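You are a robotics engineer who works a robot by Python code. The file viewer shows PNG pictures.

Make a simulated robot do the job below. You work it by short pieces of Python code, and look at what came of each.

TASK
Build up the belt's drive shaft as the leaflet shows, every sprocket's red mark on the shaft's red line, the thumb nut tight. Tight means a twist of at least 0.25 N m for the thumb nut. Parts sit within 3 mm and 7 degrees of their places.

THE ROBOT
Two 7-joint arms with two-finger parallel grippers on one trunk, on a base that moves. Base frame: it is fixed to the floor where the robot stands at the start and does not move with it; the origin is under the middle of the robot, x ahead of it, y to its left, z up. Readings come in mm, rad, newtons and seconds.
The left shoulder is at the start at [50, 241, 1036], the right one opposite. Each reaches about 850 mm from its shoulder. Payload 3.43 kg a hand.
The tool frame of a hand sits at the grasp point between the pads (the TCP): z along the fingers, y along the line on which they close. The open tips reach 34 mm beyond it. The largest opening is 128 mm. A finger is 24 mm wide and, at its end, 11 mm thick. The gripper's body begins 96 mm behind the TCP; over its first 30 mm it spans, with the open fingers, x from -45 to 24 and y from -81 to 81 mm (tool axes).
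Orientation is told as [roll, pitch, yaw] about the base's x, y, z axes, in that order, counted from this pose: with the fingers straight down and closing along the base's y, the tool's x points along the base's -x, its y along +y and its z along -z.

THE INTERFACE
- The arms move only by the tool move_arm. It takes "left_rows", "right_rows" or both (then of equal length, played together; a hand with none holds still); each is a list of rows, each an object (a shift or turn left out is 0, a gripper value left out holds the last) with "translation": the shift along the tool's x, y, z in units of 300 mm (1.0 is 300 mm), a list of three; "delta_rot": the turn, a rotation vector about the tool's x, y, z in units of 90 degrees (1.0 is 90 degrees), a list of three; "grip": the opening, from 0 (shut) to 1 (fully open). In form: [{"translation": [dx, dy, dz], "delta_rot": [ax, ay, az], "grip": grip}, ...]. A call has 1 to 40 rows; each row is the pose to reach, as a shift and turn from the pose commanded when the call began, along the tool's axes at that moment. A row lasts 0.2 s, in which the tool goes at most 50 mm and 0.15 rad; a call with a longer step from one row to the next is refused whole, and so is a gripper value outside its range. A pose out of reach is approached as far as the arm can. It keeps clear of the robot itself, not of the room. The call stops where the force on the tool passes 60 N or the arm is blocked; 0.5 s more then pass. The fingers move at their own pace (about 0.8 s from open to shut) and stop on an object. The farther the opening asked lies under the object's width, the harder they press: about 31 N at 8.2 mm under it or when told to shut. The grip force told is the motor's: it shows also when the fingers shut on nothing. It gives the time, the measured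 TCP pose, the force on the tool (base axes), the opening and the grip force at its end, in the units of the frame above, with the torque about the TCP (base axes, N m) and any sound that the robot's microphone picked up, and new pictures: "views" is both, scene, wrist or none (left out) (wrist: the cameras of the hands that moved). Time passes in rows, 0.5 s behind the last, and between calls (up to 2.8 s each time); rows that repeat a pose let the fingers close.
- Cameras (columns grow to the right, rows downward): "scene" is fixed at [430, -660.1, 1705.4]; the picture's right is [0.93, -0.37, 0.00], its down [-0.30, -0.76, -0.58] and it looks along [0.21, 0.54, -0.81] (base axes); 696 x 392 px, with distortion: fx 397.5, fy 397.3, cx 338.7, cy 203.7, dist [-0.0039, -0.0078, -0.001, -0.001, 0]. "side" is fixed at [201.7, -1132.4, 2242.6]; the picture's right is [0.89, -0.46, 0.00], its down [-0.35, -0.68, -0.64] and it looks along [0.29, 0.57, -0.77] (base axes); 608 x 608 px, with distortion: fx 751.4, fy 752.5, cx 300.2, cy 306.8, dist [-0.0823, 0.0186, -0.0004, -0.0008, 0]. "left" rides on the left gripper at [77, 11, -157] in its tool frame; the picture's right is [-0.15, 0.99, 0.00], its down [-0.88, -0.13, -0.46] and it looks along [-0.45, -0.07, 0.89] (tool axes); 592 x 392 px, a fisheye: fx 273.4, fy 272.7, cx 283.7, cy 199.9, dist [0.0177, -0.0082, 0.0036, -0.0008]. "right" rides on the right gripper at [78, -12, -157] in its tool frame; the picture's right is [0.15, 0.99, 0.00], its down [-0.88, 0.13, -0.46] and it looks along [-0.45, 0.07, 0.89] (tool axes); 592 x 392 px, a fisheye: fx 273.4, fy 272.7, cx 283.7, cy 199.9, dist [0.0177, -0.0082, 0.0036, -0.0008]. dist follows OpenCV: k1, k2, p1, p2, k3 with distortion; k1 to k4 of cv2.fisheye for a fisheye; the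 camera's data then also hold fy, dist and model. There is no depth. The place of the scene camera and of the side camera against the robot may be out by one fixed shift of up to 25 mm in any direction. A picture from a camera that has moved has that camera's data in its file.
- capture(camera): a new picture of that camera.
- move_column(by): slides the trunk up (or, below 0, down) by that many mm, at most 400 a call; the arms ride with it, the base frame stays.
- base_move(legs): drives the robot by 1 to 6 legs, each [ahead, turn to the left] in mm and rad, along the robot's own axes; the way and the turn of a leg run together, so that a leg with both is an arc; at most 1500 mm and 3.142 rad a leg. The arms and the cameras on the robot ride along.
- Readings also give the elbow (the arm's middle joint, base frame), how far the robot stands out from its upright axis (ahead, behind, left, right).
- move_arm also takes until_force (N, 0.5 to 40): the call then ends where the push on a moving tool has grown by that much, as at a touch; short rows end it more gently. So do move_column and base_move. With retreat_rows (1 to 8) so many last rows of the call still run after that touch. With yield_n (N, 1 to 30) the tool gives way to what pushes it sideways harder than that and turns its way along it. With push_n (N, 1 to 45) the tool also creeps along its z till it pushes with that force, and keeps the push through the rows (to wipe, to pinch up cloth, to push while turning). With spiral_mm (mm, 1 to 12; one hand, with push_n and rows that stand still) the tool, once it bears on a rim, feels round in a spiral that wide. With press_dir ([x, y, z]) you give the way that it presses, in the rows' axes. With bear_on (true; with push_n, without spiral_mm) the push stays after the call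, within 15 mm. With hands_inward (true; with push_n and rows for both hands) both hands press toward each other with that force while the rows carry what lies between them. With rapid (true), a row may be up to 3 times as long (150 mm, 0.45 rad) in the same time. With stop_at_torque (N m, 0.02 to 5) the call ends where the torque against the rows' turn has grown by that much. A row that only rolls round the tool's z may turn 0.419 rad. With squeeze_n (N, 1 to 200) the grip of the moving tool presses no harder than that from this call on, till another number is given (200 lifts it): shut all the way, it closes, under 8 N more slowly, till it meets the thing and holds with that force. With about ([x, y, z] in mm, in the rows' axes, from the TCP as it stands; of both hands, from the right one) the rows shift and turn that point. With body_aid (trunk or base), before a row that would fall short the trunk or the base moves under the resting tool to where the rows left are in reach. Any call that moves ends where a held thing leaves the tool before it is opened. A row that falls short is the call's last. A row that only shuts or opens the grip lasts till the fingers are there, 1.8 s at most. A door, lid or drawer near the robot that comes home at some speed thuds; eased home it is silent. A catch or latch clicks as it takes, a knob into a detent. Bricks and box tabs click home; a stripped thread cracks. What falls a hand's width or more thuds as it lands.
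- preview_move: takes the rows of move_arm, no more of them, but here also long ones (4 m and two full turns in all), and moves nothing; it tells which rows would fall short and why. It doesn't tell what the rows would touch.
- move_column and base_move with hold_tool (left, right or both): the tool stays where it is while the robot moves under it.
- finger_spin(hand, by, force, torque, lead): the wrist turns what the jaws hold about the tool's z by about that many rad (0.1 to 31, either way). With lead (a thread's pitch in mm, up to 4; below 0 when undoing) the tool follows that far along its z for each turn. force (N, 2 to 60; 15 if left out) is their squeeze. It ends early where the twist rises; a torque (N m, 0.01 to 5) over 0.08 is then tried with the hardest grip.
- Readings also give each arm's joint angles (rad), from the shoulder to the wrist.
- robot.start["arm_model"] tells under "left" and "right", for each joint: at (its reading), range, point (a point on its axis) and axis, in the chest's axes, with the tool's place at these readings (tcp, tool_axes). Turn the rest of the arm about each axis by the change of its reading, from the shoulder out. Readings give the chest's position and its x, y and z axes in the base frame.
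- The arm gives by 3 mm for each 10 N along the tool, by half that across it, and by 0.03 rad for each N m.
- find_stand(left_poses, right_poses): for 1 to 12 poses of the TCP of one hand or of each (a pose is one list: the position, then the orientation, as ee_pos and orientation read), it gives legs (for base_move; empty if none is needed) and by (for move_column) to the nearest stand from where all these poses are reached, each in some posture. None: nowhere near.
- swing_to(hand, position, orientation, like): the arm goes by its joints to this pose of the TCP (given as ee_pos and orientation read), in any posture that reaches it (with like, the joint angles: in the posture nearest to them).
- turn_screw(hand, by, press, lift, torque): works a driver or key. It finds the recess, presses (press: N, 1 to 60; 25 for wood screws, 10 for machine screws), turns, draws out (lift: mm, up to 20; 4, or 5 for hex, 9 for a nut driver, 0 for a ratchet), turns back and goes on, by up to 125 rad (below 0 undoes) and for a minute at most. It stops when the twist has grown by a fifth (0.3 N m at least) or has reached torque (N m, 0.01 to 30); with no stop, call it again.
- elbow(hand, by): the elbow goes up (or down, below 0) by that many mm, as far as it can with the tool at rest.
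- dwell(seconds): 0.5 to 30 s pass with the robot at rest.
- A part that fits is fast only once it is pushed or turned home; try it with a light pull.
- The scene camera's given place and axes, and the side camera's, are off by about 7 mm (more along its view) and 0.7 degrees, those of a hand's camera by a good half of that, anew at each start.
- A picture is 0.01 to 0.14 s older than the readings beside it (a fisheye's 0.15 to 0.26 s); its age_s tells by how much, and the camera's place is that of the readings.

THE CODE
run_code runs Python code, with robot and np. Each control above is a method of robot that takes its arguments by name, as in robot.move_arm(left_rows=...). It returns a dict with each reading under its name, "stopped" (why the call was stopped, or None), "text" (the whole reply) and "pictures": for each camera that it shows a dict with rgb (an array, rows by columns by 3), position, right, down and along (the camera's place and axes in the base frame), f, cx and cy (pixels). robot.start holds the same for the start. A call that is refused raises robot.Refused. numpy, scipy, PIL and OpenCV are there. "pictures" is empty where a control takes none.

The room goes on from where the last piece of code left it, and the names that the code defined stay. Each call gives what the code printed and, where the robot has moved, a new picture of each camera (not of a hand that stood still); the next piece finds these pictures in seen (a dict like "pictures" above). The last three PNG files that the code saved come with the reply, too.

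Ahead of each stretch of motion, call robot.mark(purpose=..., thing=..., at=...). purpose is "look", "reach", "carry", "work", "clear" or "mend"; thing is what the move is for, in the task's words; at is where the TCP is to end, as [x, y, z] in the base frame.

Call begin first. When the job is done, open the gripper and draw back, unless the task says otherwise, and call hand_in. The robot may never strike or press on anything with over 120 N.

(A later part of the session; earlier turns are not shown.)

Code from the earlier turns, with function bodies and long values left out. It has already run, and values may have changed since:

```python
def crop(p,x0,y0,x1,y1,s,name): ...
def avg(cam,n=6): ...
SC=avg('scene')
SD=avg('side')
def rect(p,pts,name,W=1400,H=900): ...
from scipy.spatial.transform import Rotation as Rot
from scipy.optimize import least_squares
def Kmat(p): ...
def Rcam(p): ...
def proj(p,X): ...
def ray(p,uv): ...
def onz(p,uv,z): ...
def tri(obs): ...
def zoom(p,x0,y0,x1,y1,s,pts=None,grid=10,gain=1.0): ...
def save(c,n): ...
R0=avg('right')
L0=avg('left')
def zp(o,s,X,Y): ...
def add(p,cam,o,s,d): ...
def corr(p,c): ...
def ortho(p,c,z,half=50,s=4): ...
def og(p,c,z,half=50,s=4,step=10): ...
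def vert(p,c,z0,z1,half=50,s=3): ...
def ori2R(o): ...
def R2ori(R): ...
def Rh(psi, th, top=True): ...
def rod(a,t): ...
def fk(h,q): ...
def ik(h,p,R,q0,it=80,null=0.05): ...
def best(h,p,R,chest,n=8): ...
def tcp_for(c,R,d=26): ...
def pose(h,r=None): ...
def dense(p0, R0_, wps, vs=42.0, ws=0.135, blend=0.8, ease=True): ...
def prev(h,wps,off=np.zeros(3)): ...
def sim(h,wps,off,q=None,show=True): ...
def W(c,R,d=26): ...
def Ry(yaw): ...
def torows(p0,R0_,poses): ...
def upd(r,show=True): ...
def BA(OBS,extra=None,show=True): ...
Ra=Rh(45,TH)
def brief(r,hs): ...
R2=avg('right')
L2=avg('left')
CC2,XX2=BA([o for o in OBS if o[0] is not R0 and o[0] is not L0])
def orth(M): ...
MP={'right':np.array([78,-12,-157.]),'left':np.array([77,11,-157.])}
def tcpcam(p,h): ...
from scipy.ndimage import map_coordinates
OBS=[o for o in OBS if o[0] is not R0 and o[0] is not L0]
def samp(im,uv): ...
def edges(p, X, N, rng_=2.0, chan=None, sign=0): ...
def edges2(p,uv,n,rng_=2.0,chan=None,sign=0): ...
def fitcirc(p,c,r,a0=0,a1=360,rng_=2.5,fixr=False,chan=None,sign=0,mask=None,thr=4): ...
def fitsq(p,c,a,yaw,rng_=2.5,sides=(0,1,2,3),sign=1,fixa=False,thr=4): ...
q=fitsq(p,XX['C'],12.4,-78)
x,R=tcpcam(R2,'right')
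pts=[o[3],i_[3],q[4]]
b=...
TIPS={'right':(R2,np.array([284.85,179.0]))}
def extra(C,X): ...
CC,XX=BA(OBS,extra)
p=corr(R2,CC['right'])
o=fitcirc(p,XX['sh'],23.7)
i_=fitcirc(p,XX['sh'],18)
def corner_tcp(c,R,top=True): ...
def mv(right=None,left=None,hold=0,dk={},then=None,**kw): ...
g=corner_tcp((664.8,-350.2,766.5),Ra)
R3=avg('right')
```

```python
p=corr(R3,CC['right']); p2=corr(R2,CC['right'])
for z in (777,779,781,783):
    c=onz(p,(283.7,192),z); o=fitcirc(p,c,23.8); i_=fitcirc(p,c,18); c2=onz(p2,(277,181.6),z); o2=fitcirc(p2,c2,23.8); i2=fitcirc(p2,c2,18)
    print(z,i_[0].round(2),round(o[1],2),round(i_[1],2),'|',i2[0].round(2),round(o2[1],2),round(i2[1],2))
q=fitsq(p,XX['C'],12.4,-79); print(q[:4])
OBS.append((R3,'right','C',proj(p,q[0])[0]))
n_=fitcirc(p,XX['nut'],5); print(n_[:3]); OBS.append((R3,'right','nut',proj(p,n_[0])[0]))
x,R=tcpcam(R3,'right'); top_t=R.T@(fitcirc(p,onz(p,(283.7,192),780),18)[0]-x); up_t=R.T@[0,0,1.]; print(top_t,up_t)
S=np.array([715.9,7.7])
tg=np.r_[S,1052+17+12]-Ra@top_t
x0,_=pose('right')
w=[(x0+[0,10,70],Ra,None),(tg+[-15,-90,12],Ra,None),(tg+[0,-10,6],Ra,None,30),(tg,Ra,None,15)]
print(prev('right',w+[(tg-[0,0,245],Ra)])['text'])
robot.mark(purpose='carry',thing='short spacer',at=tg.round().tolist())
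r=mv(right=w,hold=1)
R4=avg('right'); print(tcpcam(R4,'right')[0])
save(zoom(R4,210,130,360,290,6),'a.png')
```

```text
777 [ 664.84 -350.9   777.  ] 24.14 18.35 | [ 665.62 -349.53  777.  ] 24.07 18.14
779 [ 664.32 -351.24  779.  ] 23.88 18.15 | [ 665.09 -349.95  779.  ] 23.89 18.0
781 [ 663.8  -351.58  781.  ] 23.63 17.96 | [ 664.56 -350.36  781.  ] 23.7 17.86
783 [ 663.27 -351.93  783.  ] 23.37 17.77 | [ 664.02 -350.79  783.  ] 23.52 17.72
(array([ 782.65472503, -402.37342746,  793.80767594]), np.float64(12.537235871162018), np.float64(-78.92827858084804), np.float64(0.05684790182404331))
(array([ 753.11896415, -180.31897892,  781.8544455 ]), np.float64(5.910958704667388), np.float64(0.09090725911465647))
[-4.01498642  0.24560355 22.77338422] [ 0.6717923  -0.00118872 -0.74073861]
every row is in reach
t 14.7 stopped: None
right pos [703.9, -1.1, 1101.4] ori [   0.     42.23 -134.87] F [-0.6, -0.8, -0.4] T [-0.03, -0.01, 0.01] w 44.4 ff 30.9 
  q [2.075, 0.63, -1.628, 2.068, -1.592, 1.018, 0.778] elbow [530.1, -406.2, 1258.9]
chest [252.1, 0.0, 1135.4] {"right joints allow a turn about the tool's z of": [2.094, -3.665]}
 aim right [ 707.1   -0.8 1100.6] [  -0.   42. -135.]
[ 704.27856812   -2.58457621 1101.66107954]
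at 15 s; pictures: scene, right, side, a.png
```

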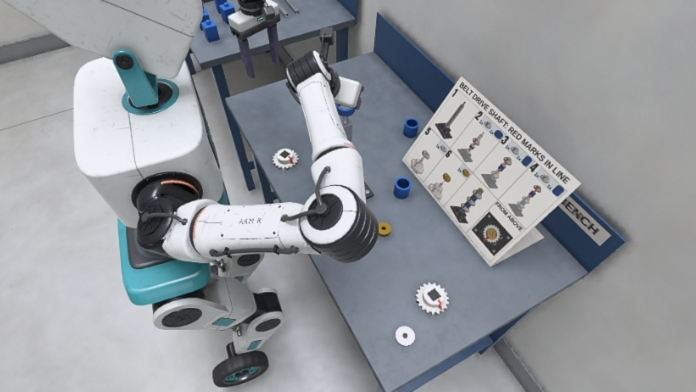

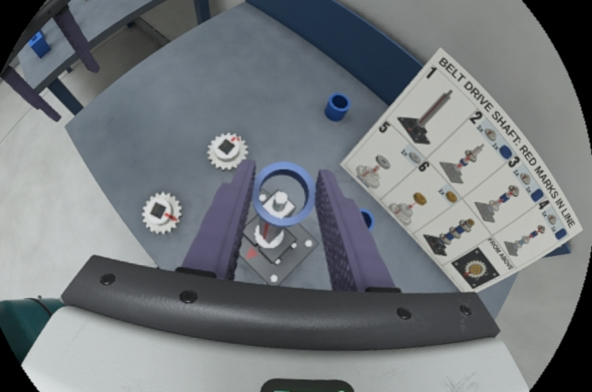

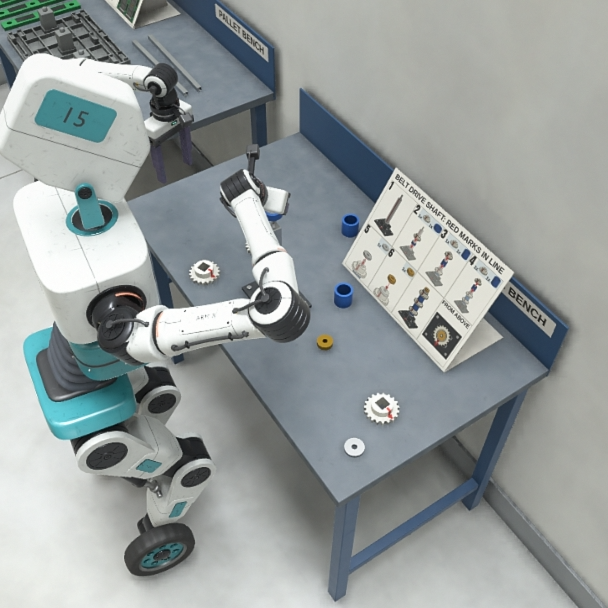

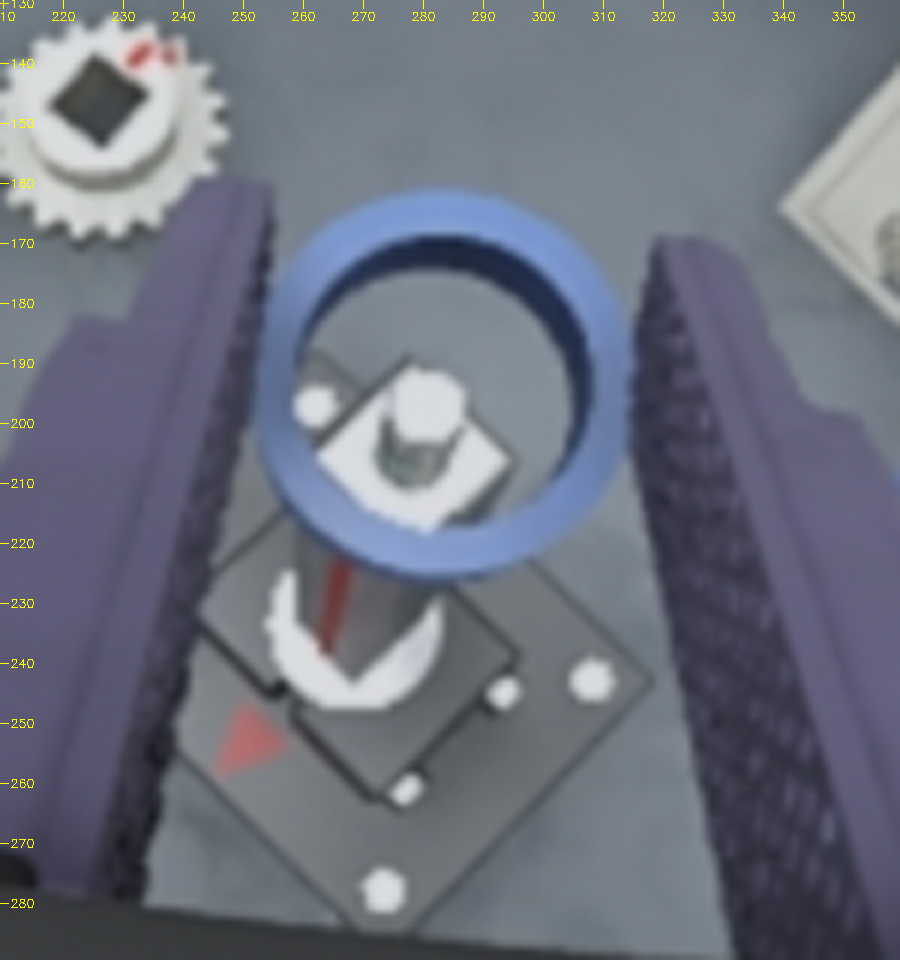

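```python
add(R4,'right',(210,130),6,dict(FR=(383,890),BR=(592,680),B=(99,101),tip=(428,406)))
p=corr(R4,CC['right'])
q=fitsq(p,onz(p,(158.5,210.5),793),12.4,-59); print('A',q[:4]); OBS.append((R4,'right','A',proj(p,q[0])[0]))
q=fitsq(p,onz(p,zp((210,130),6,99,101),793),12.4,16); print('B',q[:4])
q=fitcirc(p,onz(p,(339,102),809),18,sign=1); print('l2',q[:3]); OBS.append((R4,'right','l2',proj(p,q[0])[0]))
CC,XX=BA(OBS,extra)
def fitring(p,c,h,ro=23.9,ri=18.1,freeh=False,tilt=(0,0),usebi=True):
    x=np.r_[c,tilt,h].astype(float); d=c-p['position']; az=np.degrees(np.arctan2(d[1],d[0]))
    arcs=[(ro,0,np.r_[az-60:az+61:6,az+130:az+231:6],0),(ri,0,np.r_[az-60:az+61:6,az+120:az+241:6],0),(ro,1,np.r_[az+150:az+211:6],1)]
    if usebi: arcs.append((ri,1,np.r_[az-50:az+51:5],-1))
    def model(x):
        Rm=Rot.from_rotvec([x[3],x[4],0]).as_matrix(); out=[]
        for r,b,a,sg in arcs:
            a=np.radians(a); N=np.c_[np.cos(a),np.sin(a),0*a]; out.append((x[:3]+(r*N-[0,0,b*(x[5] if freeh else h)])@Rm.T,N,sg))
        return out
    for it in range(4):
        E=[edges(p,X,N,3 if (it==0 and sg) else 1.3,None,sg) for X,N,sg in model(x)]
        def f(x):
            r=[(((proj(p,X)-e[0])*e[1]).sum(1)*(e[2]>4)) for (X,N,sg),e in zip(model(x),E)]
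            if freeh: r.append(x[3:5]*1000)
            return np.concatenate(r)
        s=least_squares(f,x,loss='soft_l1',f_scale=.2,x_scale=[1,1,1,.02,.02,1]); x=s.x
    return x,np.median(abs(s.fun)),np.vstack([proj(p,X) for X,N,sg in model(x)])
p3=corr(R3,CC['right']); f3=fitring(p3,onz(p3,(283.7,192),779),17,freeh=True); print(f3[:2])
p=corr(R4,CC['right']); f4=fitring(p,onz(p,(283.3,192.3),1081),f3[0][5]); print(f4[:2],np.degrees(f4[0][3:5]))
t=fitcirc(p,onz(p,zp((210,130),6,428,406),XX['tip'][2]),5,np.r_[20:80:5,170:290:5],sign=-1,rng_=1.5); print('tip',t[:3])
for z in (1015,1020,1025):
    q=fitsq(p,onz(p,zp((210,130),6,414,456),z),11,6.3,sides=(0,1,3),sign=-1,rng_=1.5); print(q[:4])
save(zoom(R4,245,155,325,235,12,np.vstack([f4[2],t[3],q[4]])),'a.png')
save(np.rot90(zoom(R4,335,40,590,300,5,grid=0),0),'b.png')
```

```text
A (array([582.69473827, 168.69546212, 793.        ]), np.float64(12.10294568622085), np.float64(-61.63906687845071), np.float64(0.10069940431850899))
B (array([757.71822463, 194.21539912, 793.        ]), np.float64(12.011322137828804), np.float64(15.777881725878919), np.float64(0.18361656448489772))
l2 (array([1004.84777358,  138.40258392,  809.        ]), np.float64(17.333057938397154), np.float64(0.2149020736528744))
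cost 33.889476463776866 91
scene [-0.1  5.7 -4.4] [-0.34  0.34  0.06] [2.7 3.4 2.1]
side [1.4 4.  4.7] [-0.06 -0.11 -0.22] [4.  4.7 3.3]
right [-0.5 -3.  -1.3] [-0.19 -0.05  0.33] [0.6 0.6 1.6]
left [2.  4.6 1.8] [-0.19  0.12  0.3 ] [0.7 0.8 1.5]
A [583.1 168.2 795. ] [0.6 0.6 1.8]
B [757.6 192.2 794.9] [0.8 0.8 1.8]
BR [766.9 -46.  779.2] [0.7 0.6 1.7]
C [ 783.6 -402.7  794.9] [1.1 0.7 1.8]
FL [664.9  63.  779.3] [0.7 0.7 1.7]
FR [677.9 -55.9 779.3] [0.7 0.6 1.7]
l1 [863.6 -76.9 809.6] [1.  0.8 1.9]
l2 [1003.2  135.1  809.6] [1.1 1.1 1.9]
nut [ 756.4 -179.   781.3] [0.8 0.7 1.7]
sh [ 665.2 -350.4  780.4] [0.8 0.6 1.9]
tip [ 716.1    8.6 1052.2] [0.7 0.6 1.6]
w [ 680.2 -459.9  771.6] [1.  0.8 2. ]
(array([ 664.61255818, -351.30208109,  779.98260421,   -0.00000387,   -0.00001634,   17.08123181]), np.float64(0.14584274658798202))
(array([ 713.48199232,    5.86765619, 1080.31764866,    0.0679079 ,   -0.06644234,   17.08123181]), np.float64(0.1506986682416365)) [ 3.8908362  -3.80686567]
tip (array([ 716.07893093,    9.10814069, 1052.21758397]), np.float64(5.265165322471096), np.float64(0.19379531761042523))
(array([ 718.07014188,    9.81593179, 1015.        ]), np.float64(11.216151533457902), np.float64(4.2079886303048575), np.float64(0.20061179762371317))
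(array([ 717.01296674,    9.10960975, 1020.        ]), np.float64(10.992952703900022), np.float64(4.236898347434536), np.float64(0.20678896379190004))
(array([ 715.96339384,    8.43110387, 1025.        ]), np.float64(10.77466104994415), np.float64(4.174121303814858), np.float64(0.18865014093755494))
at 15 s; pictures: a.png, b.png
```

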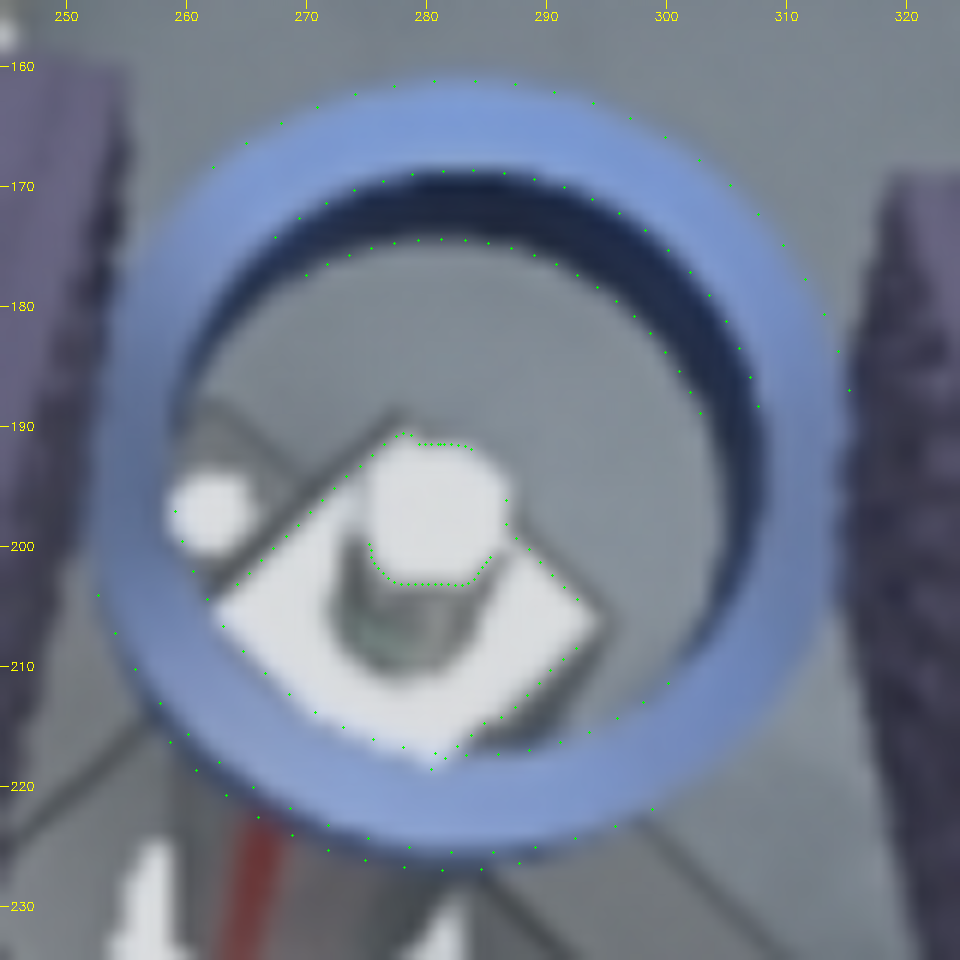

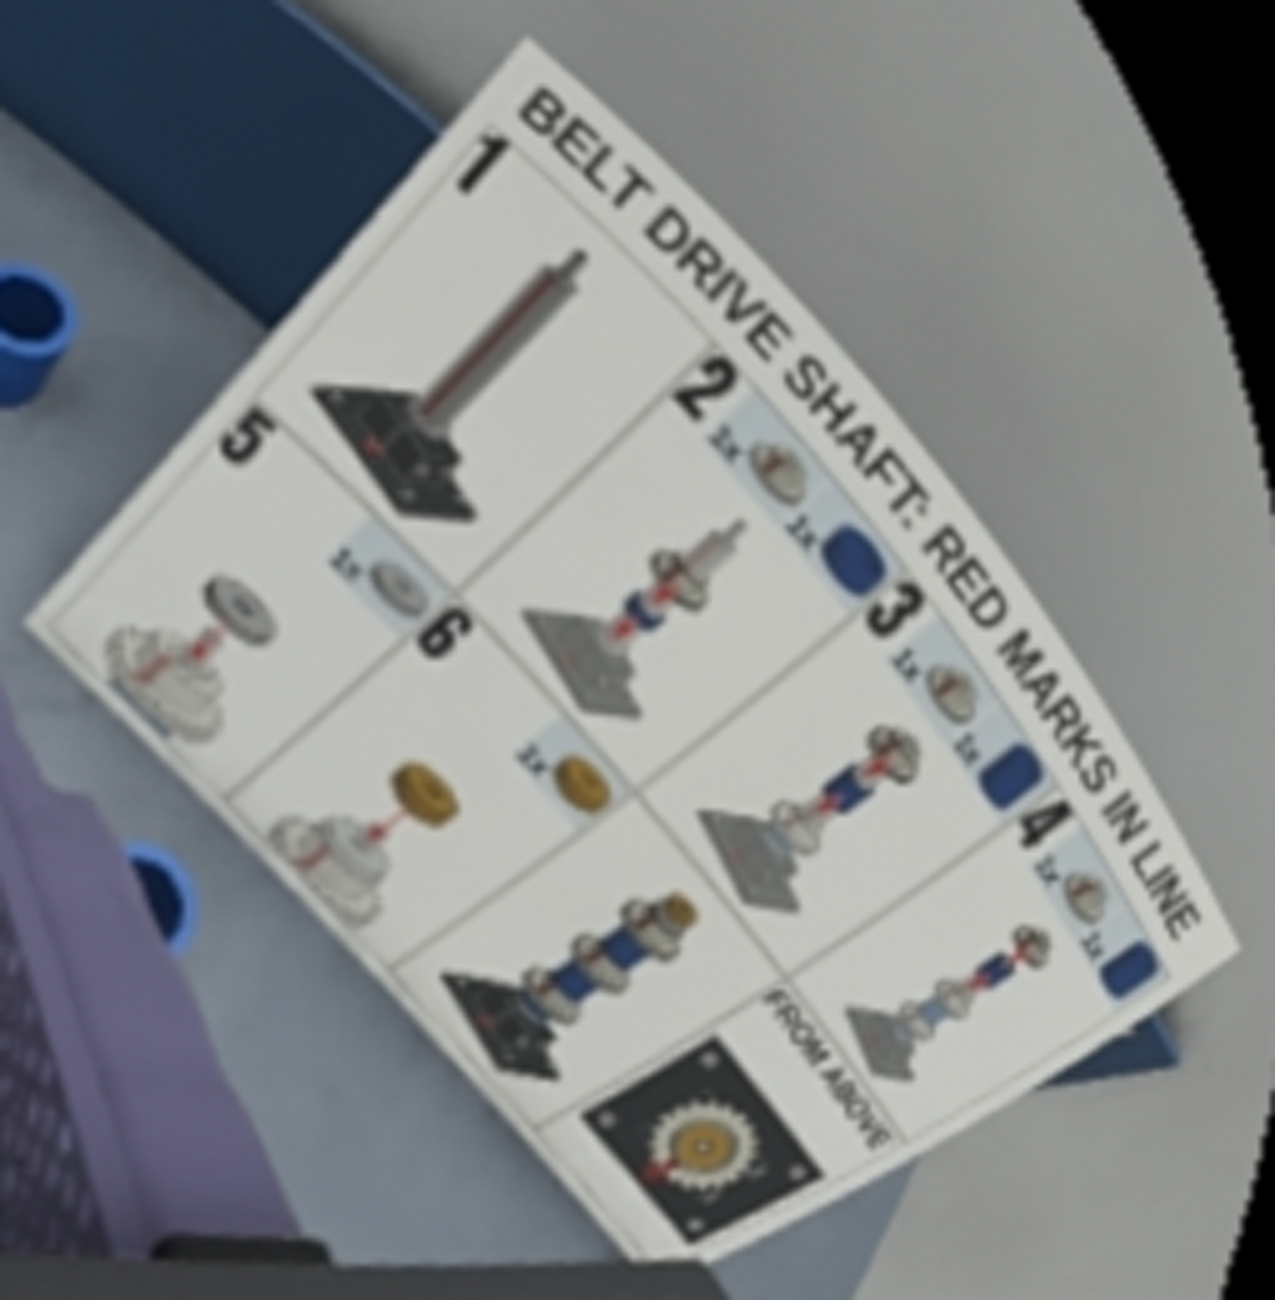

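```python
def pose(h,r=None):
    if r is not None: return np.array(r[h+'_ee_pos'],float),ori2R(r[h+'_orientation'])
    return tcpcam(robot.capture(camera=h)['pictures'][h],h)
x,R=pose('right'); f=f4[0]; ax=Rot.from_rotvec([f[3],f[4],0]).apply([0,0,1.])
mid_t=R.T@(f[:3]-8.5*ax-x)
S=np.array([716.1,8.9]); Rb=Rh(45,39)
tg=np.r_[S,1041]-Rb@mid_t
r=mv(right=[(tg,Rb,None,14)],hold=1)
R5=avg('right'); print(tcpcam(R5,'right')[0])
p=corr(R5,CC['right']); f5=fitring(p,onz(p,(283.3,192.3),1049.5),17.1); print(f5[:2],np.degrees(f5[0][3:5]))
t=fitcirc(p,[*S,1052.2],5,np.r_[20:80:5,170:290:5],sign=-1,rng_=2.5); print('tip',t[:3])
save(zoom(R5,245,155,325,235,12,np.vstack([f5[2],t[3]])),'a.png')
```

```text
t 16.2 stopped: None
right pos [707.7, 2.6, 1069.3] ori [  -0.23   38.85 -134.87] F [0.7, -0.8, -0.1] T [-0.03, 0.01, 0.0] w 44.4 ff 31.1 
  q [2.032, 0.592, -1.662, 2.044, -1.607, 1.026, 0.777] elbow [541.3, -397.1, 1253.4]
chest [252.0, 0.1, 1135.4] {"right joints allow a turn about the tool's z of": [2.094, -3.665]}
 aim right [ 707.6    1.1 1071.5] [   0.   39. -135.]
[ 707.13285488    1.09646259 1071.7257693 ]
(array([ 715.46493368,    8.81709887, 1049.10183006,    0.02291513,   -0.02243165,   17.1       ]), np.float64(0.12402285917733624)) [ 1.31294005 -1.28523905]
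tip (array([ 715.44571054,    8.37277867, 1052.2       ]), np.float64(5.148494327036898), np.float64(0.14643175179207635))
at 16 s; pictures: scene, right, side, a.png
```

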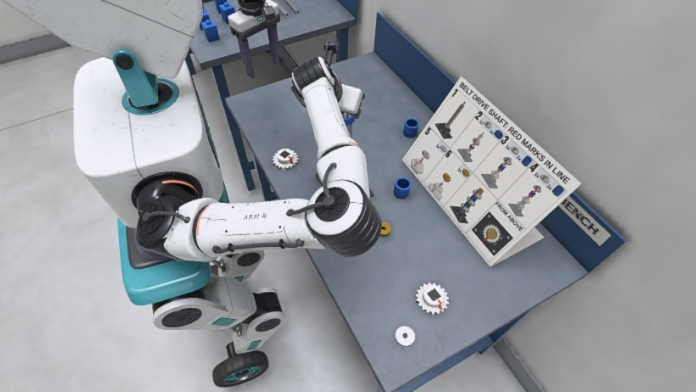

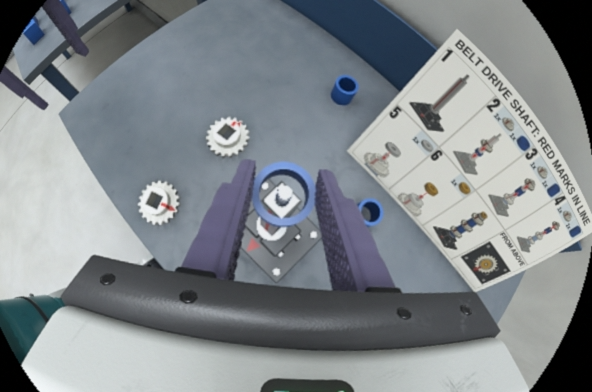

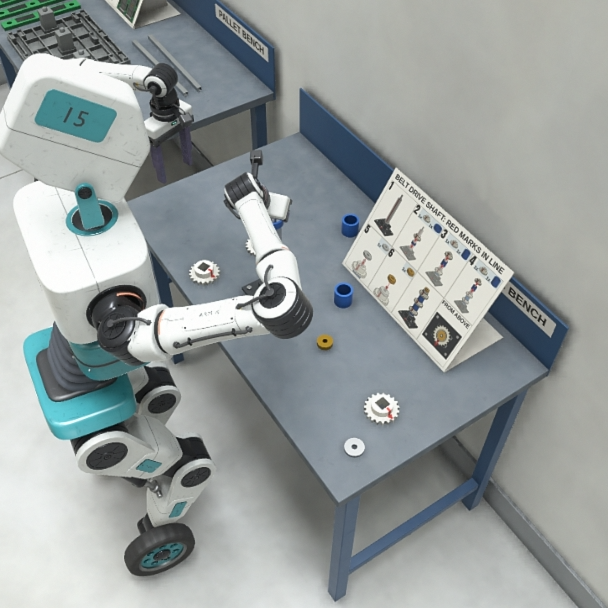

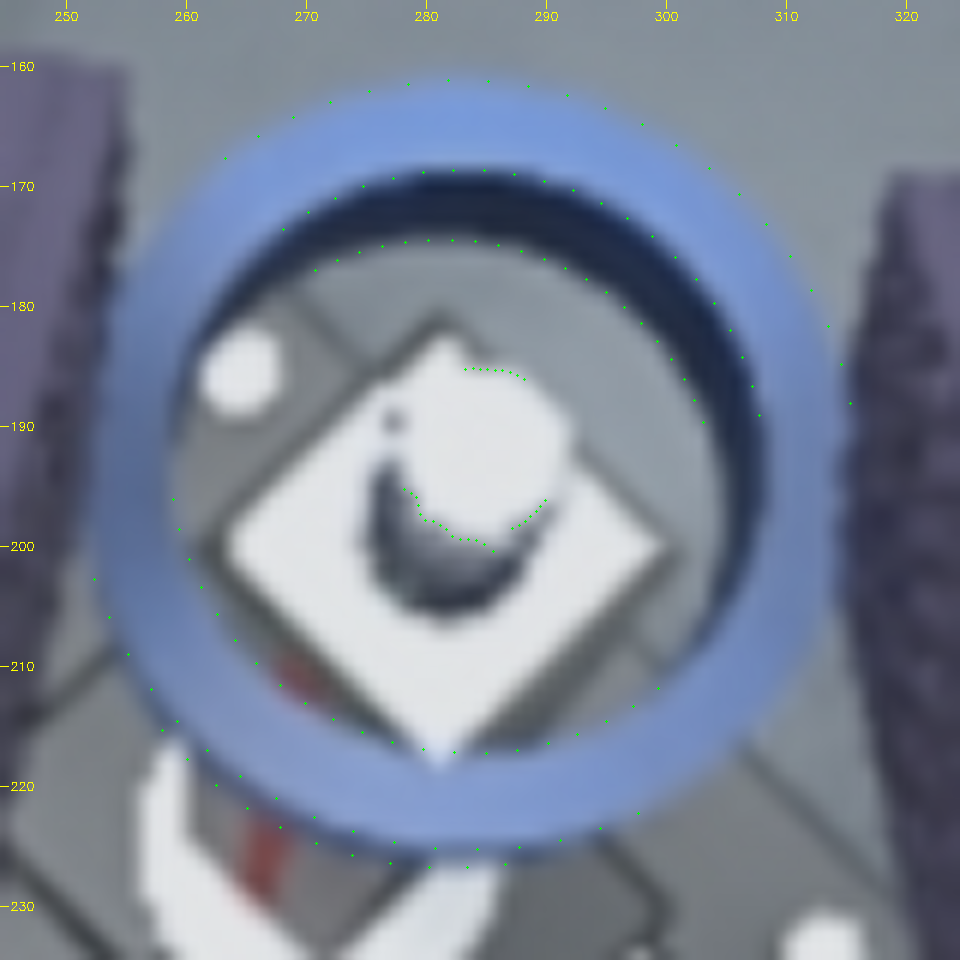

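```python
for z in (1019,1022,1025):
    q=fitsq(p,onz(p,(281.4,200.2),z),10.8,6.3,sign=-1,rng_=1.5); print(q[:4])
d=XX['FL']-XX['FR']; e=XX['BR']-XX['FR']; print('plate yaw',np.degrees(np.arctan2(-d[0],d[1])),np.degrees(np.arctan2(e[1],e[0])))
SCc=corr(SC,CC['scene']); SDc=corr(SD,CC['side'])
def zon(p,uv,xy):
    v=ray(p,uv)[0]; t=((np.array(xy)-p['position'][:2])@v[:2])/(v[:2]@v[:2]); return (p['position']+t*v).round(1)
print('collar',zon(SCc,zp((265,100),7,555,513),S),zon(SDc,zp((180,205),6,575,467),S))
print('sq top',zon(SCc,zp((265,100),7,565,161),S),zon(SDc,zp((180,205),6,565,132),S))
x,R=pose('right')
tg=x+[-0.2,-0.5,-110]
robot.mark(purpose='carry',thing='short spacer',at=(x+[0,0,-206]).round().tolist())
r=mv(right=[(x+[-.2,-.5,-8],R,None,10),(tg,R,None,10)],dk=dict(blend=0),until_force=7)
R6=avg('right'); print(tcpcam(R6,'right')[0])
```

```text
(array([ 716.15363236,    8.83060546, 1019.        ]), np.float64(11.065554983111886), np.float64(6.900052447630515), np.float64(0.04372194234854021))
(array([ 715.60418984,    8.51922998, 1022.        ]), np.float64(10.91677398235816), np.float64(6.935230937683262), np.float64(0.0574417434310579))
(array([ 715.05030915,    8.192297  , 1025.        ]), np.float64(10.770313982945895), np.float64(6.901228912796963), np.float64(0.044316689548951516))
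plate yaw 6.276949428066297 6.314679775744553
collar [715.7   9.1 823.8] [716.1   8.9 824.1]
sq top [ 716.3    8.8 1018.1] [ 716.9    8.5 1018.4]
t 21.1 stopped: None
right pos [706.9, 3.3, 962.1] ori [  -0.17   38.9  -134.93] F [0.3, 0.2, 0.6] T [-0.04, 0.01, 0.01] w 44.4 ff 30.5 
  q [1.841, 0.581, -1.827, 2.129, -1.984, 0.895, 0.963] elbow [565.7, -393.0, 1205.1]
chest [251.6, -0.3, 1136.7] {"right joints allow a turn about the tool's z of": [2.967, -4.887]}
 aim right [706.9   0.6 961.7] [  -0.15   38.74 -134.85]
[706.57251663   0.88338431 962.78299027]
at 21 s; pictures: scene, right, side
```

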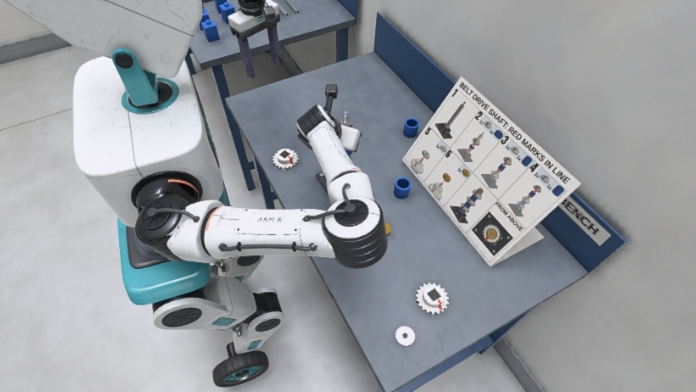

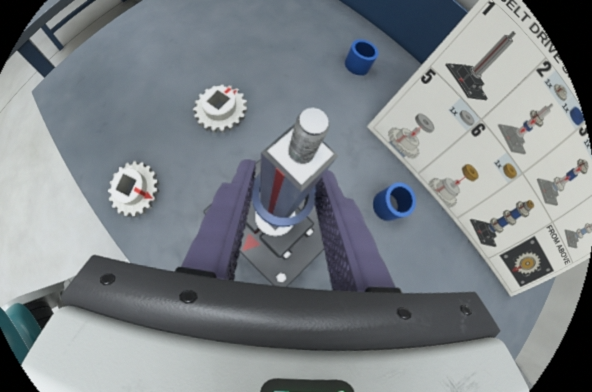

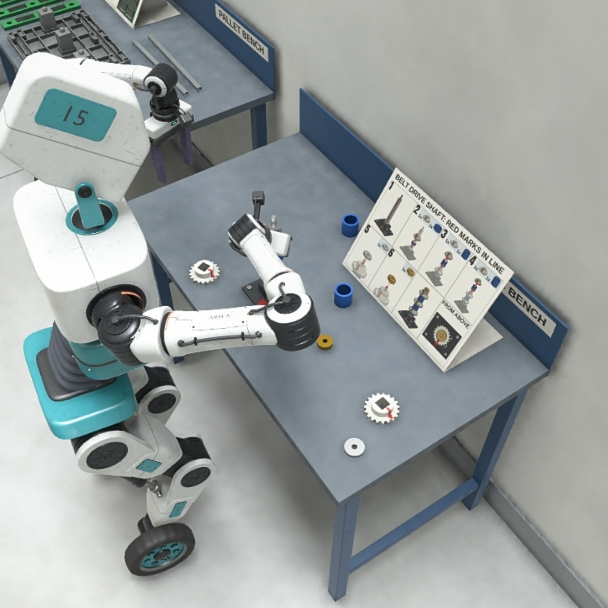

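```python
p=corr(R6,CC['right'])
for z in (1017,1019,1021,1023):
    q=fitsq(p,onz(p,(300,157),z),11,6.5,sides=(2,3),sign=-1,rng_=3,fixa=True); q=fitsq(p,q[0],11,6.5,sides=(1,2,3),sign=-1,rng_=2); print(q[:4])
for z in (1048,1050,1052):
    t=fitcirc(p,onz(p,(313,121),z),5,np.r_[-40:120:8],sign=-1,rng_=3); print('tip',t[:3])
l=fitcirc(p,onz(p,(400,199),809),18,sign=1,rng_=3); print('l1',l[:3]); OBS.append((R6,'right','l1',proj(p,l[0])[0]))
save(zoom(R6,245,95,350,235,7,np.vstack([q[4],t[3]])),'a.png')
x,R=pose('right')
r=mv(right=[(x+[0,0,-104],R,None,5)],dk=dict(blend=0),until_force=4)
R7=avg('right'); print(tcpcam(R7,'right')[0])
```

```text
Traceback (most recent call last):
  File "code25", line 4, in <module>
    q=fitsq(p,onz(p,(300,157),z),11,6.5,sides=(2,3),sign=-1,rng_=3,fixa=True); q=fitsq(p,q[0],11,6.5,sides=(1,2,3),sign=-1,rng_=2); print(q[:4])
  File "code18", line 34, in fitsq
    Q=onz(p,uv[ok],c[2])[:,:2]
      ~~~^^^^^^^^^^^^^^^
  File "code3", line 21, in onz
    v=ray(p,uv); t=(z-p['position'][2])/v[:,2]; return (p['position']+v*t[:,None]).squeeze()
  File "code3", line 19, in ray
    n=n.reshape(-1,2); v=np.c_[n,np.ones(len(n))]@Rcam(p); return v/np.linalg.norm(v,axis=1,keepdims=True)
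      ^^^^^^^^^
AttributeError: 'NoneType' object has no attribute 'reshape'
at 21 s; pictures: none, as the robot has not moved
```

```python
save(zoom(R6,245,95,350,235,7),'a.png')
x,R=pose('right')
r=mv(right=[(x+[0,0,-104],R,None,5)],dk=dict(blend=0),until_force=4)
R7=avg('right'); print(tcpcam(R7,'right')[0])
```

```text
t 25.9 stopped: stopped in row 21 (right hand): the force on the tool changed by as much as was asked; the commanded pose now lies on the row's line, as far along as the tool got
right pos [707.5, 2.8, 862.7] ori [   0.     38.85 -134.87] F [0.4, 0.0, 0.7] T [-0.01, -0.01, -0.05] w 44.4 ff 30.7 
  q [1.614, 0.548, -1.929, 2.079, -2.325, 0.834, 1.082] elbow [577.8, -388.0, 1140.1]
chest [251.9, -0.1, 1136.2] {"right joints allow a turn about the tool's z of": [3.142, -5.061], 'stopped in row 21 (right hand)': "the force on the tool changed by as much as was asked; the commanded pose now lies on the row's line, as far along as the tool got"}
 aim right [706.6   0.9 858.8] [  -0.12   38.82 -134.88]
[707.00050161   1.78327434 863.57752488]
at 26 s; pictures: scene, right, side, a.png
```

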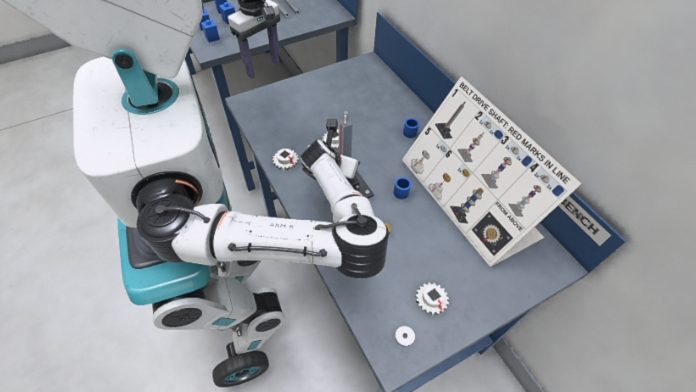

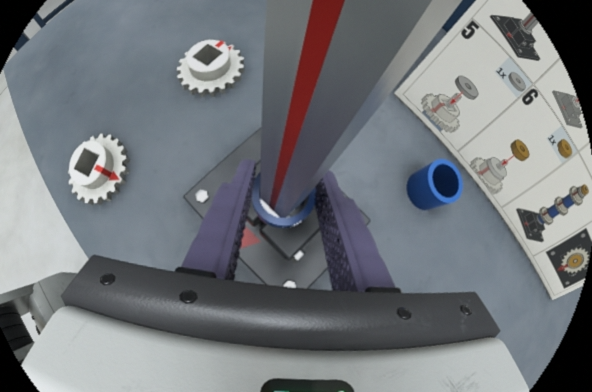

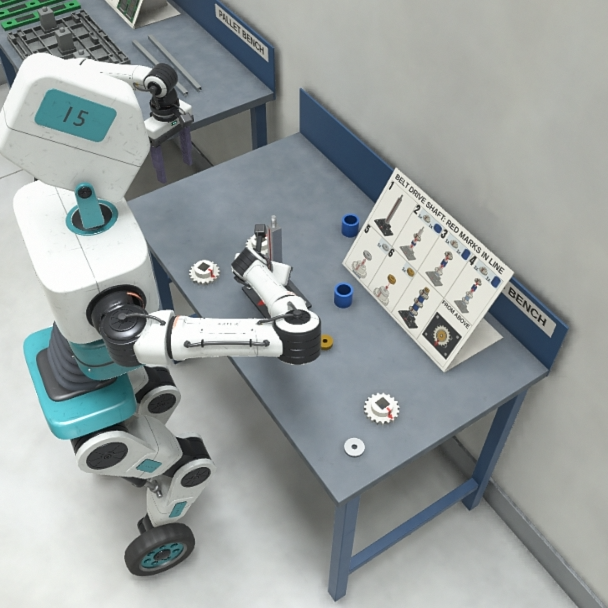

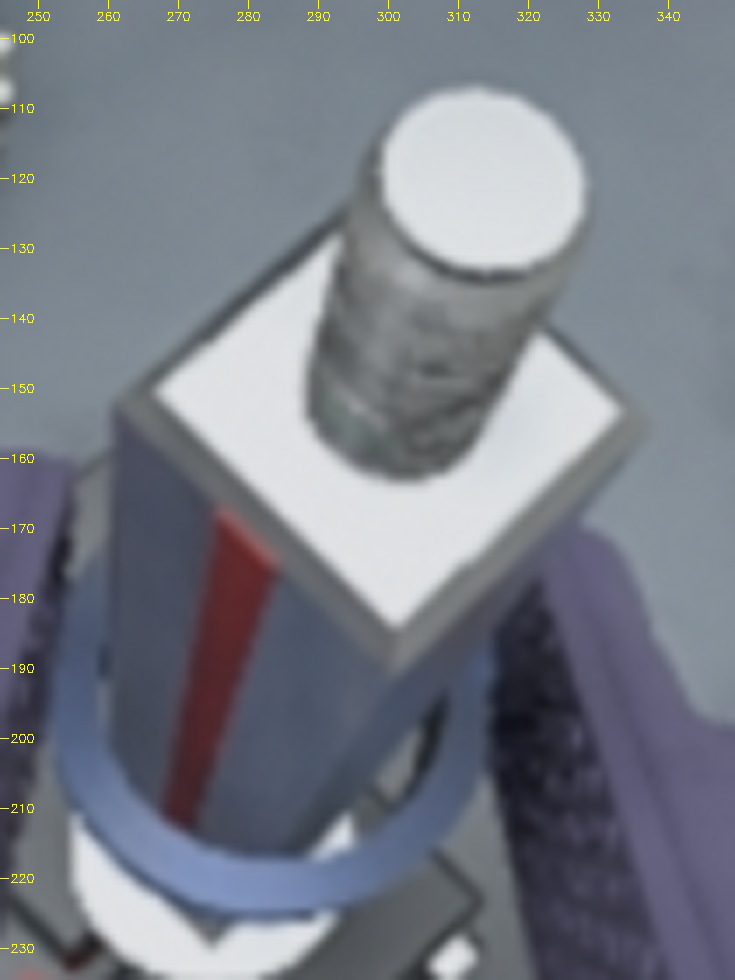

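```python
p=corr(R6,CC['right'])
for z in (1017,1019,1021,1023):
    q=fitsq(p,onz(p,(300.7,151.7),z),11,6.5,sides=(2,3),sign=-1,rng_=3,fixa=True); q=fitsq(p,q[0],11,6.5,sides=(1,2,3),sign=-1,rng_=2); print(q[:4])
for z in (1048,1050,1052):
    t=fitcirc(p,onz(p,(313.4,120),z),5,sign=-1,rng_=3); print('tip',t[:3])
p=corr(R7,CC['right'])
l=fitcirc(p,onz(p,(444.5,181),809),18,sign=1,rng_=3); print('l1',l[:3]); OBS.append((R7,'right','l1',proj(p,l[0])[0]))
p=corr(R3,CC['right']); q=fitsq(p,[783.5,-402.5,794],12.4,-79); print(q[:4])
print('hub top',fitcirc(p,q[0],24,np.r_[130:230:5],sign=-1,fixr=True)[:3])
for z in (772,775,778): print('hub foot',fitcirc(p,[*q[0][:2],z],24,np.r_[130:230:5],sign=1,fixr=True)[:3])
x,R=pose('right')
for ps in (75,85):
    Rc=Rh(ps,45); Rp=Rh(ps-94.5,42); gc=corner_tcp((783.5,-402,779),Rc)
    w=[(x+[-42,-42,30],R),(gc+[-3,-15,60],Rc),(gc,Rc),(gc+[0,10,70],Rc),(corner_tcp((*S,1080),Rp),Rp),(corner_tcp((*S,857),Rp),Rp)]
    print(prev('right',w)['text']); sim('right',w,np.zeros(3))
```

```text
(array([ 716.99773421,    9.46527249, 1017.        ]), np.float64(11.127307439273668), np.float64(6.081669899136739), np.float64(0.04773181387697001))
(array([ 716.25853365,    9.04000295, 1019.        ]), np.float64(10.935279562488637), np.float64(6.08580623353787), np.float64(0.04688759695421929))
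(array([ 715.52045752,    8.61366109, 1021.        ]), np.float64(10.744282902872406), np.float64(6.081532258187058), np.float64(0.04586378353272025))
(array([ 714.78357147,    8.1882954 , 1023.        ]), np.float64(10.552721558914849), np.float64(6.084714744897068), np.float64(0.045314574279189834))
tip (array([ 717.18870568,    9.54789211, 1048.        ]), np.float64(5.2457748968881575), np.float64(0.039243538491521957))
tip (array([ 716.17913545,    8.96567122, 1050.        ]), np.float64(5.122682344075718), np.float64(0.038456029859169405))
tip (array([ 715.1693368 ,    8.38332838, 1052.        ]), np.float64(4.999811245471807), np.float64(0.03743945322249864))
l1 (array([864.41429972, -77.66618394, 809.        ]), np.float64(17.889229844395942), np.float64(0.07366912683047211))
(array([ 783.41220958, -402.77811133,  794.        ]), np.float64(12.582012172716247), np.float64(-79.02893591703017), np.float64(0.07240276295674697))
hub top (array([ 781.30554481, -402.51416434,  794.        ]), 24, np.float64(0.06595547806874968))
hub foot (array([ 784.56804322, -402.90002427,  772.        ]), 24, np.float64(0.19440759795032925))
hub foot (array([ 782.3674041 , -402.57823111,  775.        ]), 24, np.float64(0.15499831696417665))
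Traceback (most recent call last):
  File "code27", line 11, in <module>
    for z in (772,775,778): print('hub foot',fitcirc(p,[*q[0][:2],z],24,np.r_[130:230:5],sign=1,fixr=True)[:3])
                                             ~~~~~~~^^^^^^^^^^^^^^^^^^^^^^^^^^^^^^^^^^^^^^^^^^^^^^^^^^^^^^
  File "code18", line 22, in fitcirc
    Q=onz(p,uv[ok],c[2])[:,:2]
      ~~~~~~~~~~~~~~~~~~^^^^^^
IndexError: too many indices for array: array is 1-dimensional, but 2 were indexed
at 26 s; pictures: none, as the robot has not moved
```

```python
S=np.array([715.8,8.8]); ZSQ=1020.2; ZTIP=1050.8; YS=6.3
x,R=pose('right')
for ps in (75,85):
    Rc=Rh(ps,45); Rp=Rh(ps-94.7,42); gc=corner_tcp((783.5,-400,779),Rc)
    w=[(x+[-42,-42,30],R),(gc+[-3,-15,60],Rc),(gc,Rc),(gc+[0,10,70],Rc),(corner_tcp((*S,1080),Rp),Rp),(corner_tcp((*S,857),Rp),Rp)]
    print(prev('right',w)['text']); sim('right',w,np.zeros(3))
```

```text
every row is in reach
[665. -40. 894.] 0 [ 1.6   0.75 -1.83  2.31 -2.3   0.95  1.02] [ 541. -439. 1137.]
[ 776. -430.  872.] 0 [ 1.29  1.12 -1.47  0.92 -0.78  1.4  -1.67] [ 449. -512. 1096.]
[ 779. -415.  812.] 0 [ 1.16  1.05 -1.44  0.86 -0.76  1.31 -1.75] [ 460. -500. 1070.]
[ 779. -405.  882.] 0 [ 1.27  1.14 -1.41  1.04 -0.82  1.35 -1.57] [ 444. -515. 1096.]
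[ 703.   13. 1113.] 0 [ 2.16  0.04 -1.62  1.73 -1.66  1.76  1.96] [ 560. -233. 1309.]
[703.  13. 890.] 0 [ 1.86 -0.11 -2.03  1.83 -1.98  1.52  2.34] [ 598. -191. 1214.]
every row is in reach
[665. -40. 894.] 0 [ 1.6   0.75 -1.83  2.31 -2.3   0.95  1.02] [ 541. -439. 1137.]
[ 779. -430.  872.] 0 [ 1.33  0.96 -1.48  0.64 -0.81  1.61 -1.86] [ 491. -483. 1091.]
[ 782. -415.  812.] 0 [ 1.21  0.87 -1.46  0.55 -0.8   1.54 -1.95] [ 503. -466. 1062.]
[ 782. -405.  882.] 0 [ 1.32  1.   -1.44  0.8  -0.83  1.55 -1.76] [ 482. -491. 1094.]
[ 702.   11. 1113.] 0 [ 2.12  0.13 -1.57  1.84 -1.73  1.71  1.84] [ 566. -262. 1299.]
[702.  11. 890.] 0 [ 1.83 -0.01 -2.01  1.94 -2.11  1.48  2.23] [ 604. -221. 1208.]
at 26 s; pictures: scene, side
```

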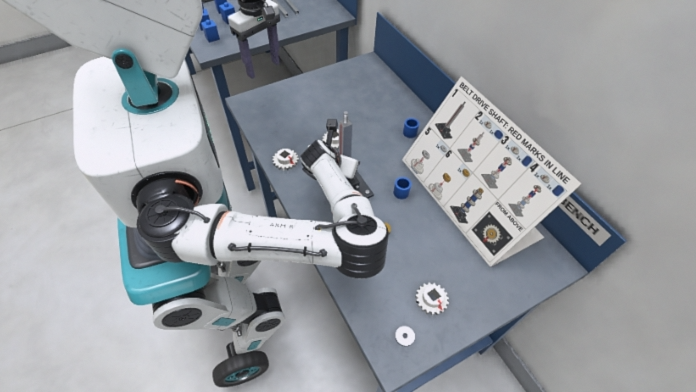

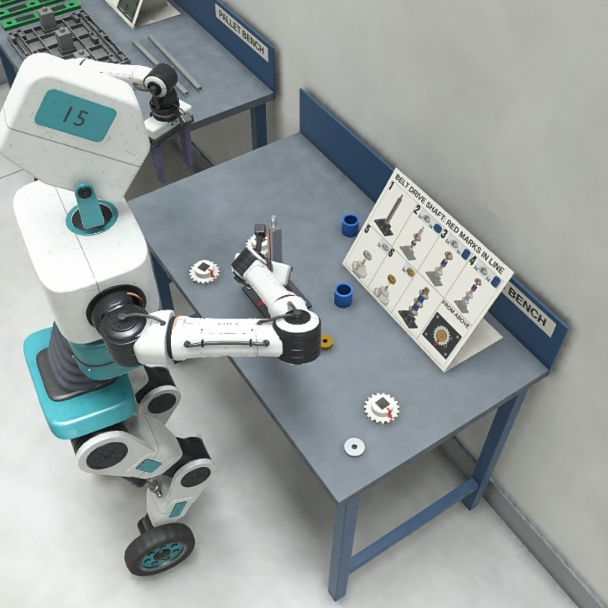

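```python
def mv(right=None,left=None,hold=0,dk={},then=None,first=None,**kw):
    ps={}; P0={}
    for h,w in (('right',right),('left',left)):
        if w is not None: P0[h]=pose(h); ps[h]=dense(*P0[h],w,**dk) if len(w) else []
    if first:
        for h in ps: ps[h]=[(*P0[h],first.get(h))]+ps[h]
    n=max(len(v) for v in ps.values())+hold
    ps={h:v+[v[-1]]*(n-len(v)) for h,v in ps.items()}
    if then:
        for h,v in ps.items(): v.append((v[-1][0],v[-1][1],then.get(h,v[-1][2])))
    r=upd(robot.move_arm(**{h+'_rows':torows(*P0[h],v) for h,v in ps.items()},**kw),False); brief(r,list(ps))
    for h,v in ps.items():
        x,R=pose(h); print(' aim',h,np.round(v[-1][0],1),np.degrees(R2ori(v[-1][1])).round(2),'got',x.round(1),np.degrees(R2ori(R)).round(2))
    return r
x,R=pose('right')
Rc=Rh(78.5,45); fw=np.array([np.cos(np.radians(78.5)),np.sin(np.radians(78.5)),0]); gc=corner_tcp(np.array((783.5,-402.7,779.))+2.5*fw,Rc)
robot.mark(purpose='clear',thing='short spacer',at=x.round().tolist())
r=mv(right=[],first={'right':76})
robot.mark(purpose='reach',thing='first sprocket',at=gc.round().tolist())
r=mv(right=[(x+[-46,-46,30],R,76,25),(gc+[-2,-10,60],Rc,76),(gc+[0,0,40],Rc,76,20)],hold=1)
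R8=avg('right'); p=corr(R8,CC['right']); print(fitsq(p,[783.5,-402.5,794],12.4,-79,rng_=3.5)[:4])
```

```text
t 26.7 stopped: None
right pos [707.4, 2.3, 862.7] ori [   0.     38.85 -134.87] F [-0.2, -0.4, 0.2] T [0.02, -0.03, 0.02] w 76.6 ff 0.0 
  q [1.613, 0.55, -1.929, 2.08, -2.325, 0.834, 1.082] elbow [576.1, -385.7, 1139.6]
chest [252.0, -0.1, 1136.3] {'left_mean force': [0.16, 0.09, -0.15], 'right_mean force': [-0.18, -0.07, 0.2], "right joints allow a turn about the tool's z of": [3.142, -5.061]}
 aim right [707.    1.8 863.6] [  -0.08   38.8  -134.84] got [707.1   1.3 863.4] [  -0.12   38.84 -134.88]
t 30.5 stopped: None
right pos [779.9, -413.1, 851.1] ori [   0.06   45.15 -101.76] F [0.3, 0.9, -0.1] T [0.01, -0.02, 0.02] w 76.6 ff 0.1 
  q [1.454, 1.054, -1.855, 0.88, -0.546, 1.335, -1.81] elbow [471.3, -501.6, 1111.3]
chest [252.2, 0.4, 1136.5] {"right joints allow a turn about the tool's z of": [4.887, -1.222]}
 aim right [ 780.9 -415.5  851.5] [   0.    45.  -101.5] got [ 780.2 -414.5  850.3] [   0.16   45.23 -101.64]
(array([ 784.73262974, -402.10704872,  794.        ]), np.float64(12.595652776342504), np.float64(-79.26639042030317), np.float64(0.12965985323543983))
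at 30 s; pictures: scene, right, side
```

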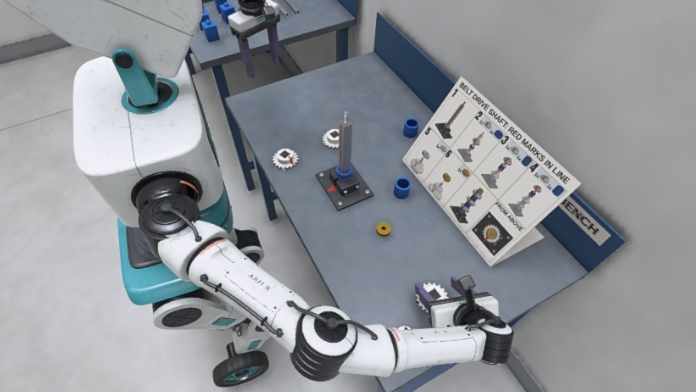

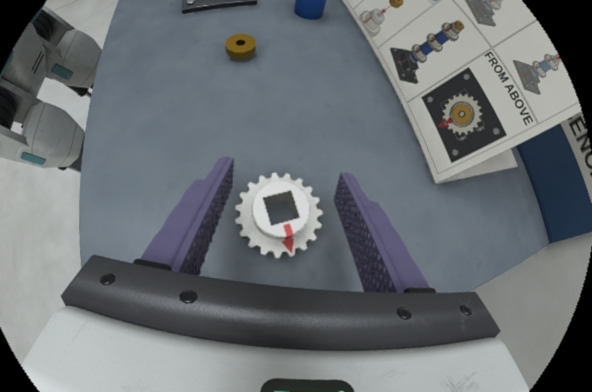

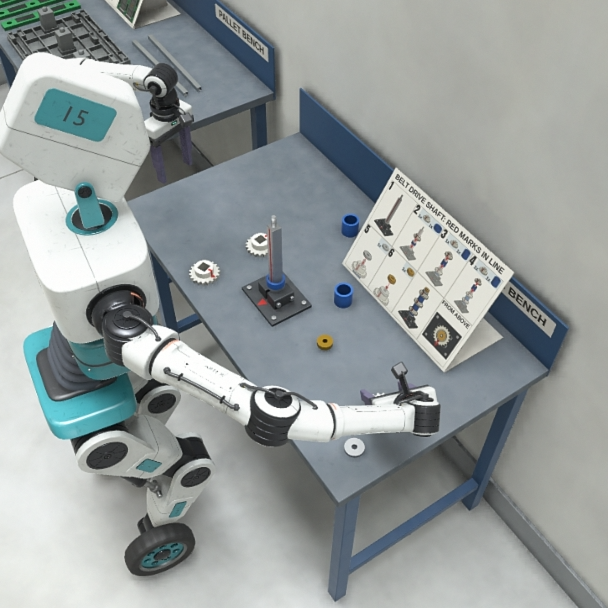

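```python
SC1=avg('scene',3); SD1=avg('side',3)
gc=corner_tcp(np.array((784.7,-402.1,779.))+2.5*fw,Rc)
r=mv(right=[(gc,Rc,76,16)],hold=1,then={'right':0})
R9=avg('right'); p=corr(R9,CC['right']); print(fitsq(p,[784.7,-402.1,794],12.4,-79,rng_=3.5)[:4])
save(zoom(R8,225,160,335,270,9),'a.png'); save(zoom(R9,220,130,350,260,8),'b.png')
```

```text
t 33.0 stopped: None
right pos [780.8, -414.6, 812.8] ori [  -0.17   44.63 -101.41] F [0.5, 0.6, -0.3] T [-0.02, 0.02, 0.02] w 48.7 ff 30.4 
  q [1.353, 0.984, -1.834, 0.763, -0.517, 1.333, -1.89] elbow [487.0, -489.1, 1091.6]
chest [252.2, 0.4, 1136.5] {'left_mean force': [-0.17, 0.09, 0.17], 'right_mean force': [0.14, -0.04, 0.31], "right joints allow a turn about the tool's z of": [5.061, -1.047]}
 aim right [ 782.1 -414.9  811.5] [   0.    45.  -101.5] got [ 781.7 -416.   813.5] [  -0.13   44.56 -101.32]
(array([ 784.84735967, -402.80022542,  794.        ]), np.float64(12.764461804411624), np.float64(-79.19025747010933), np.float64(0.07408240865959481))
at 33 s; pictures: scene, right, side, a.png, b.png
```

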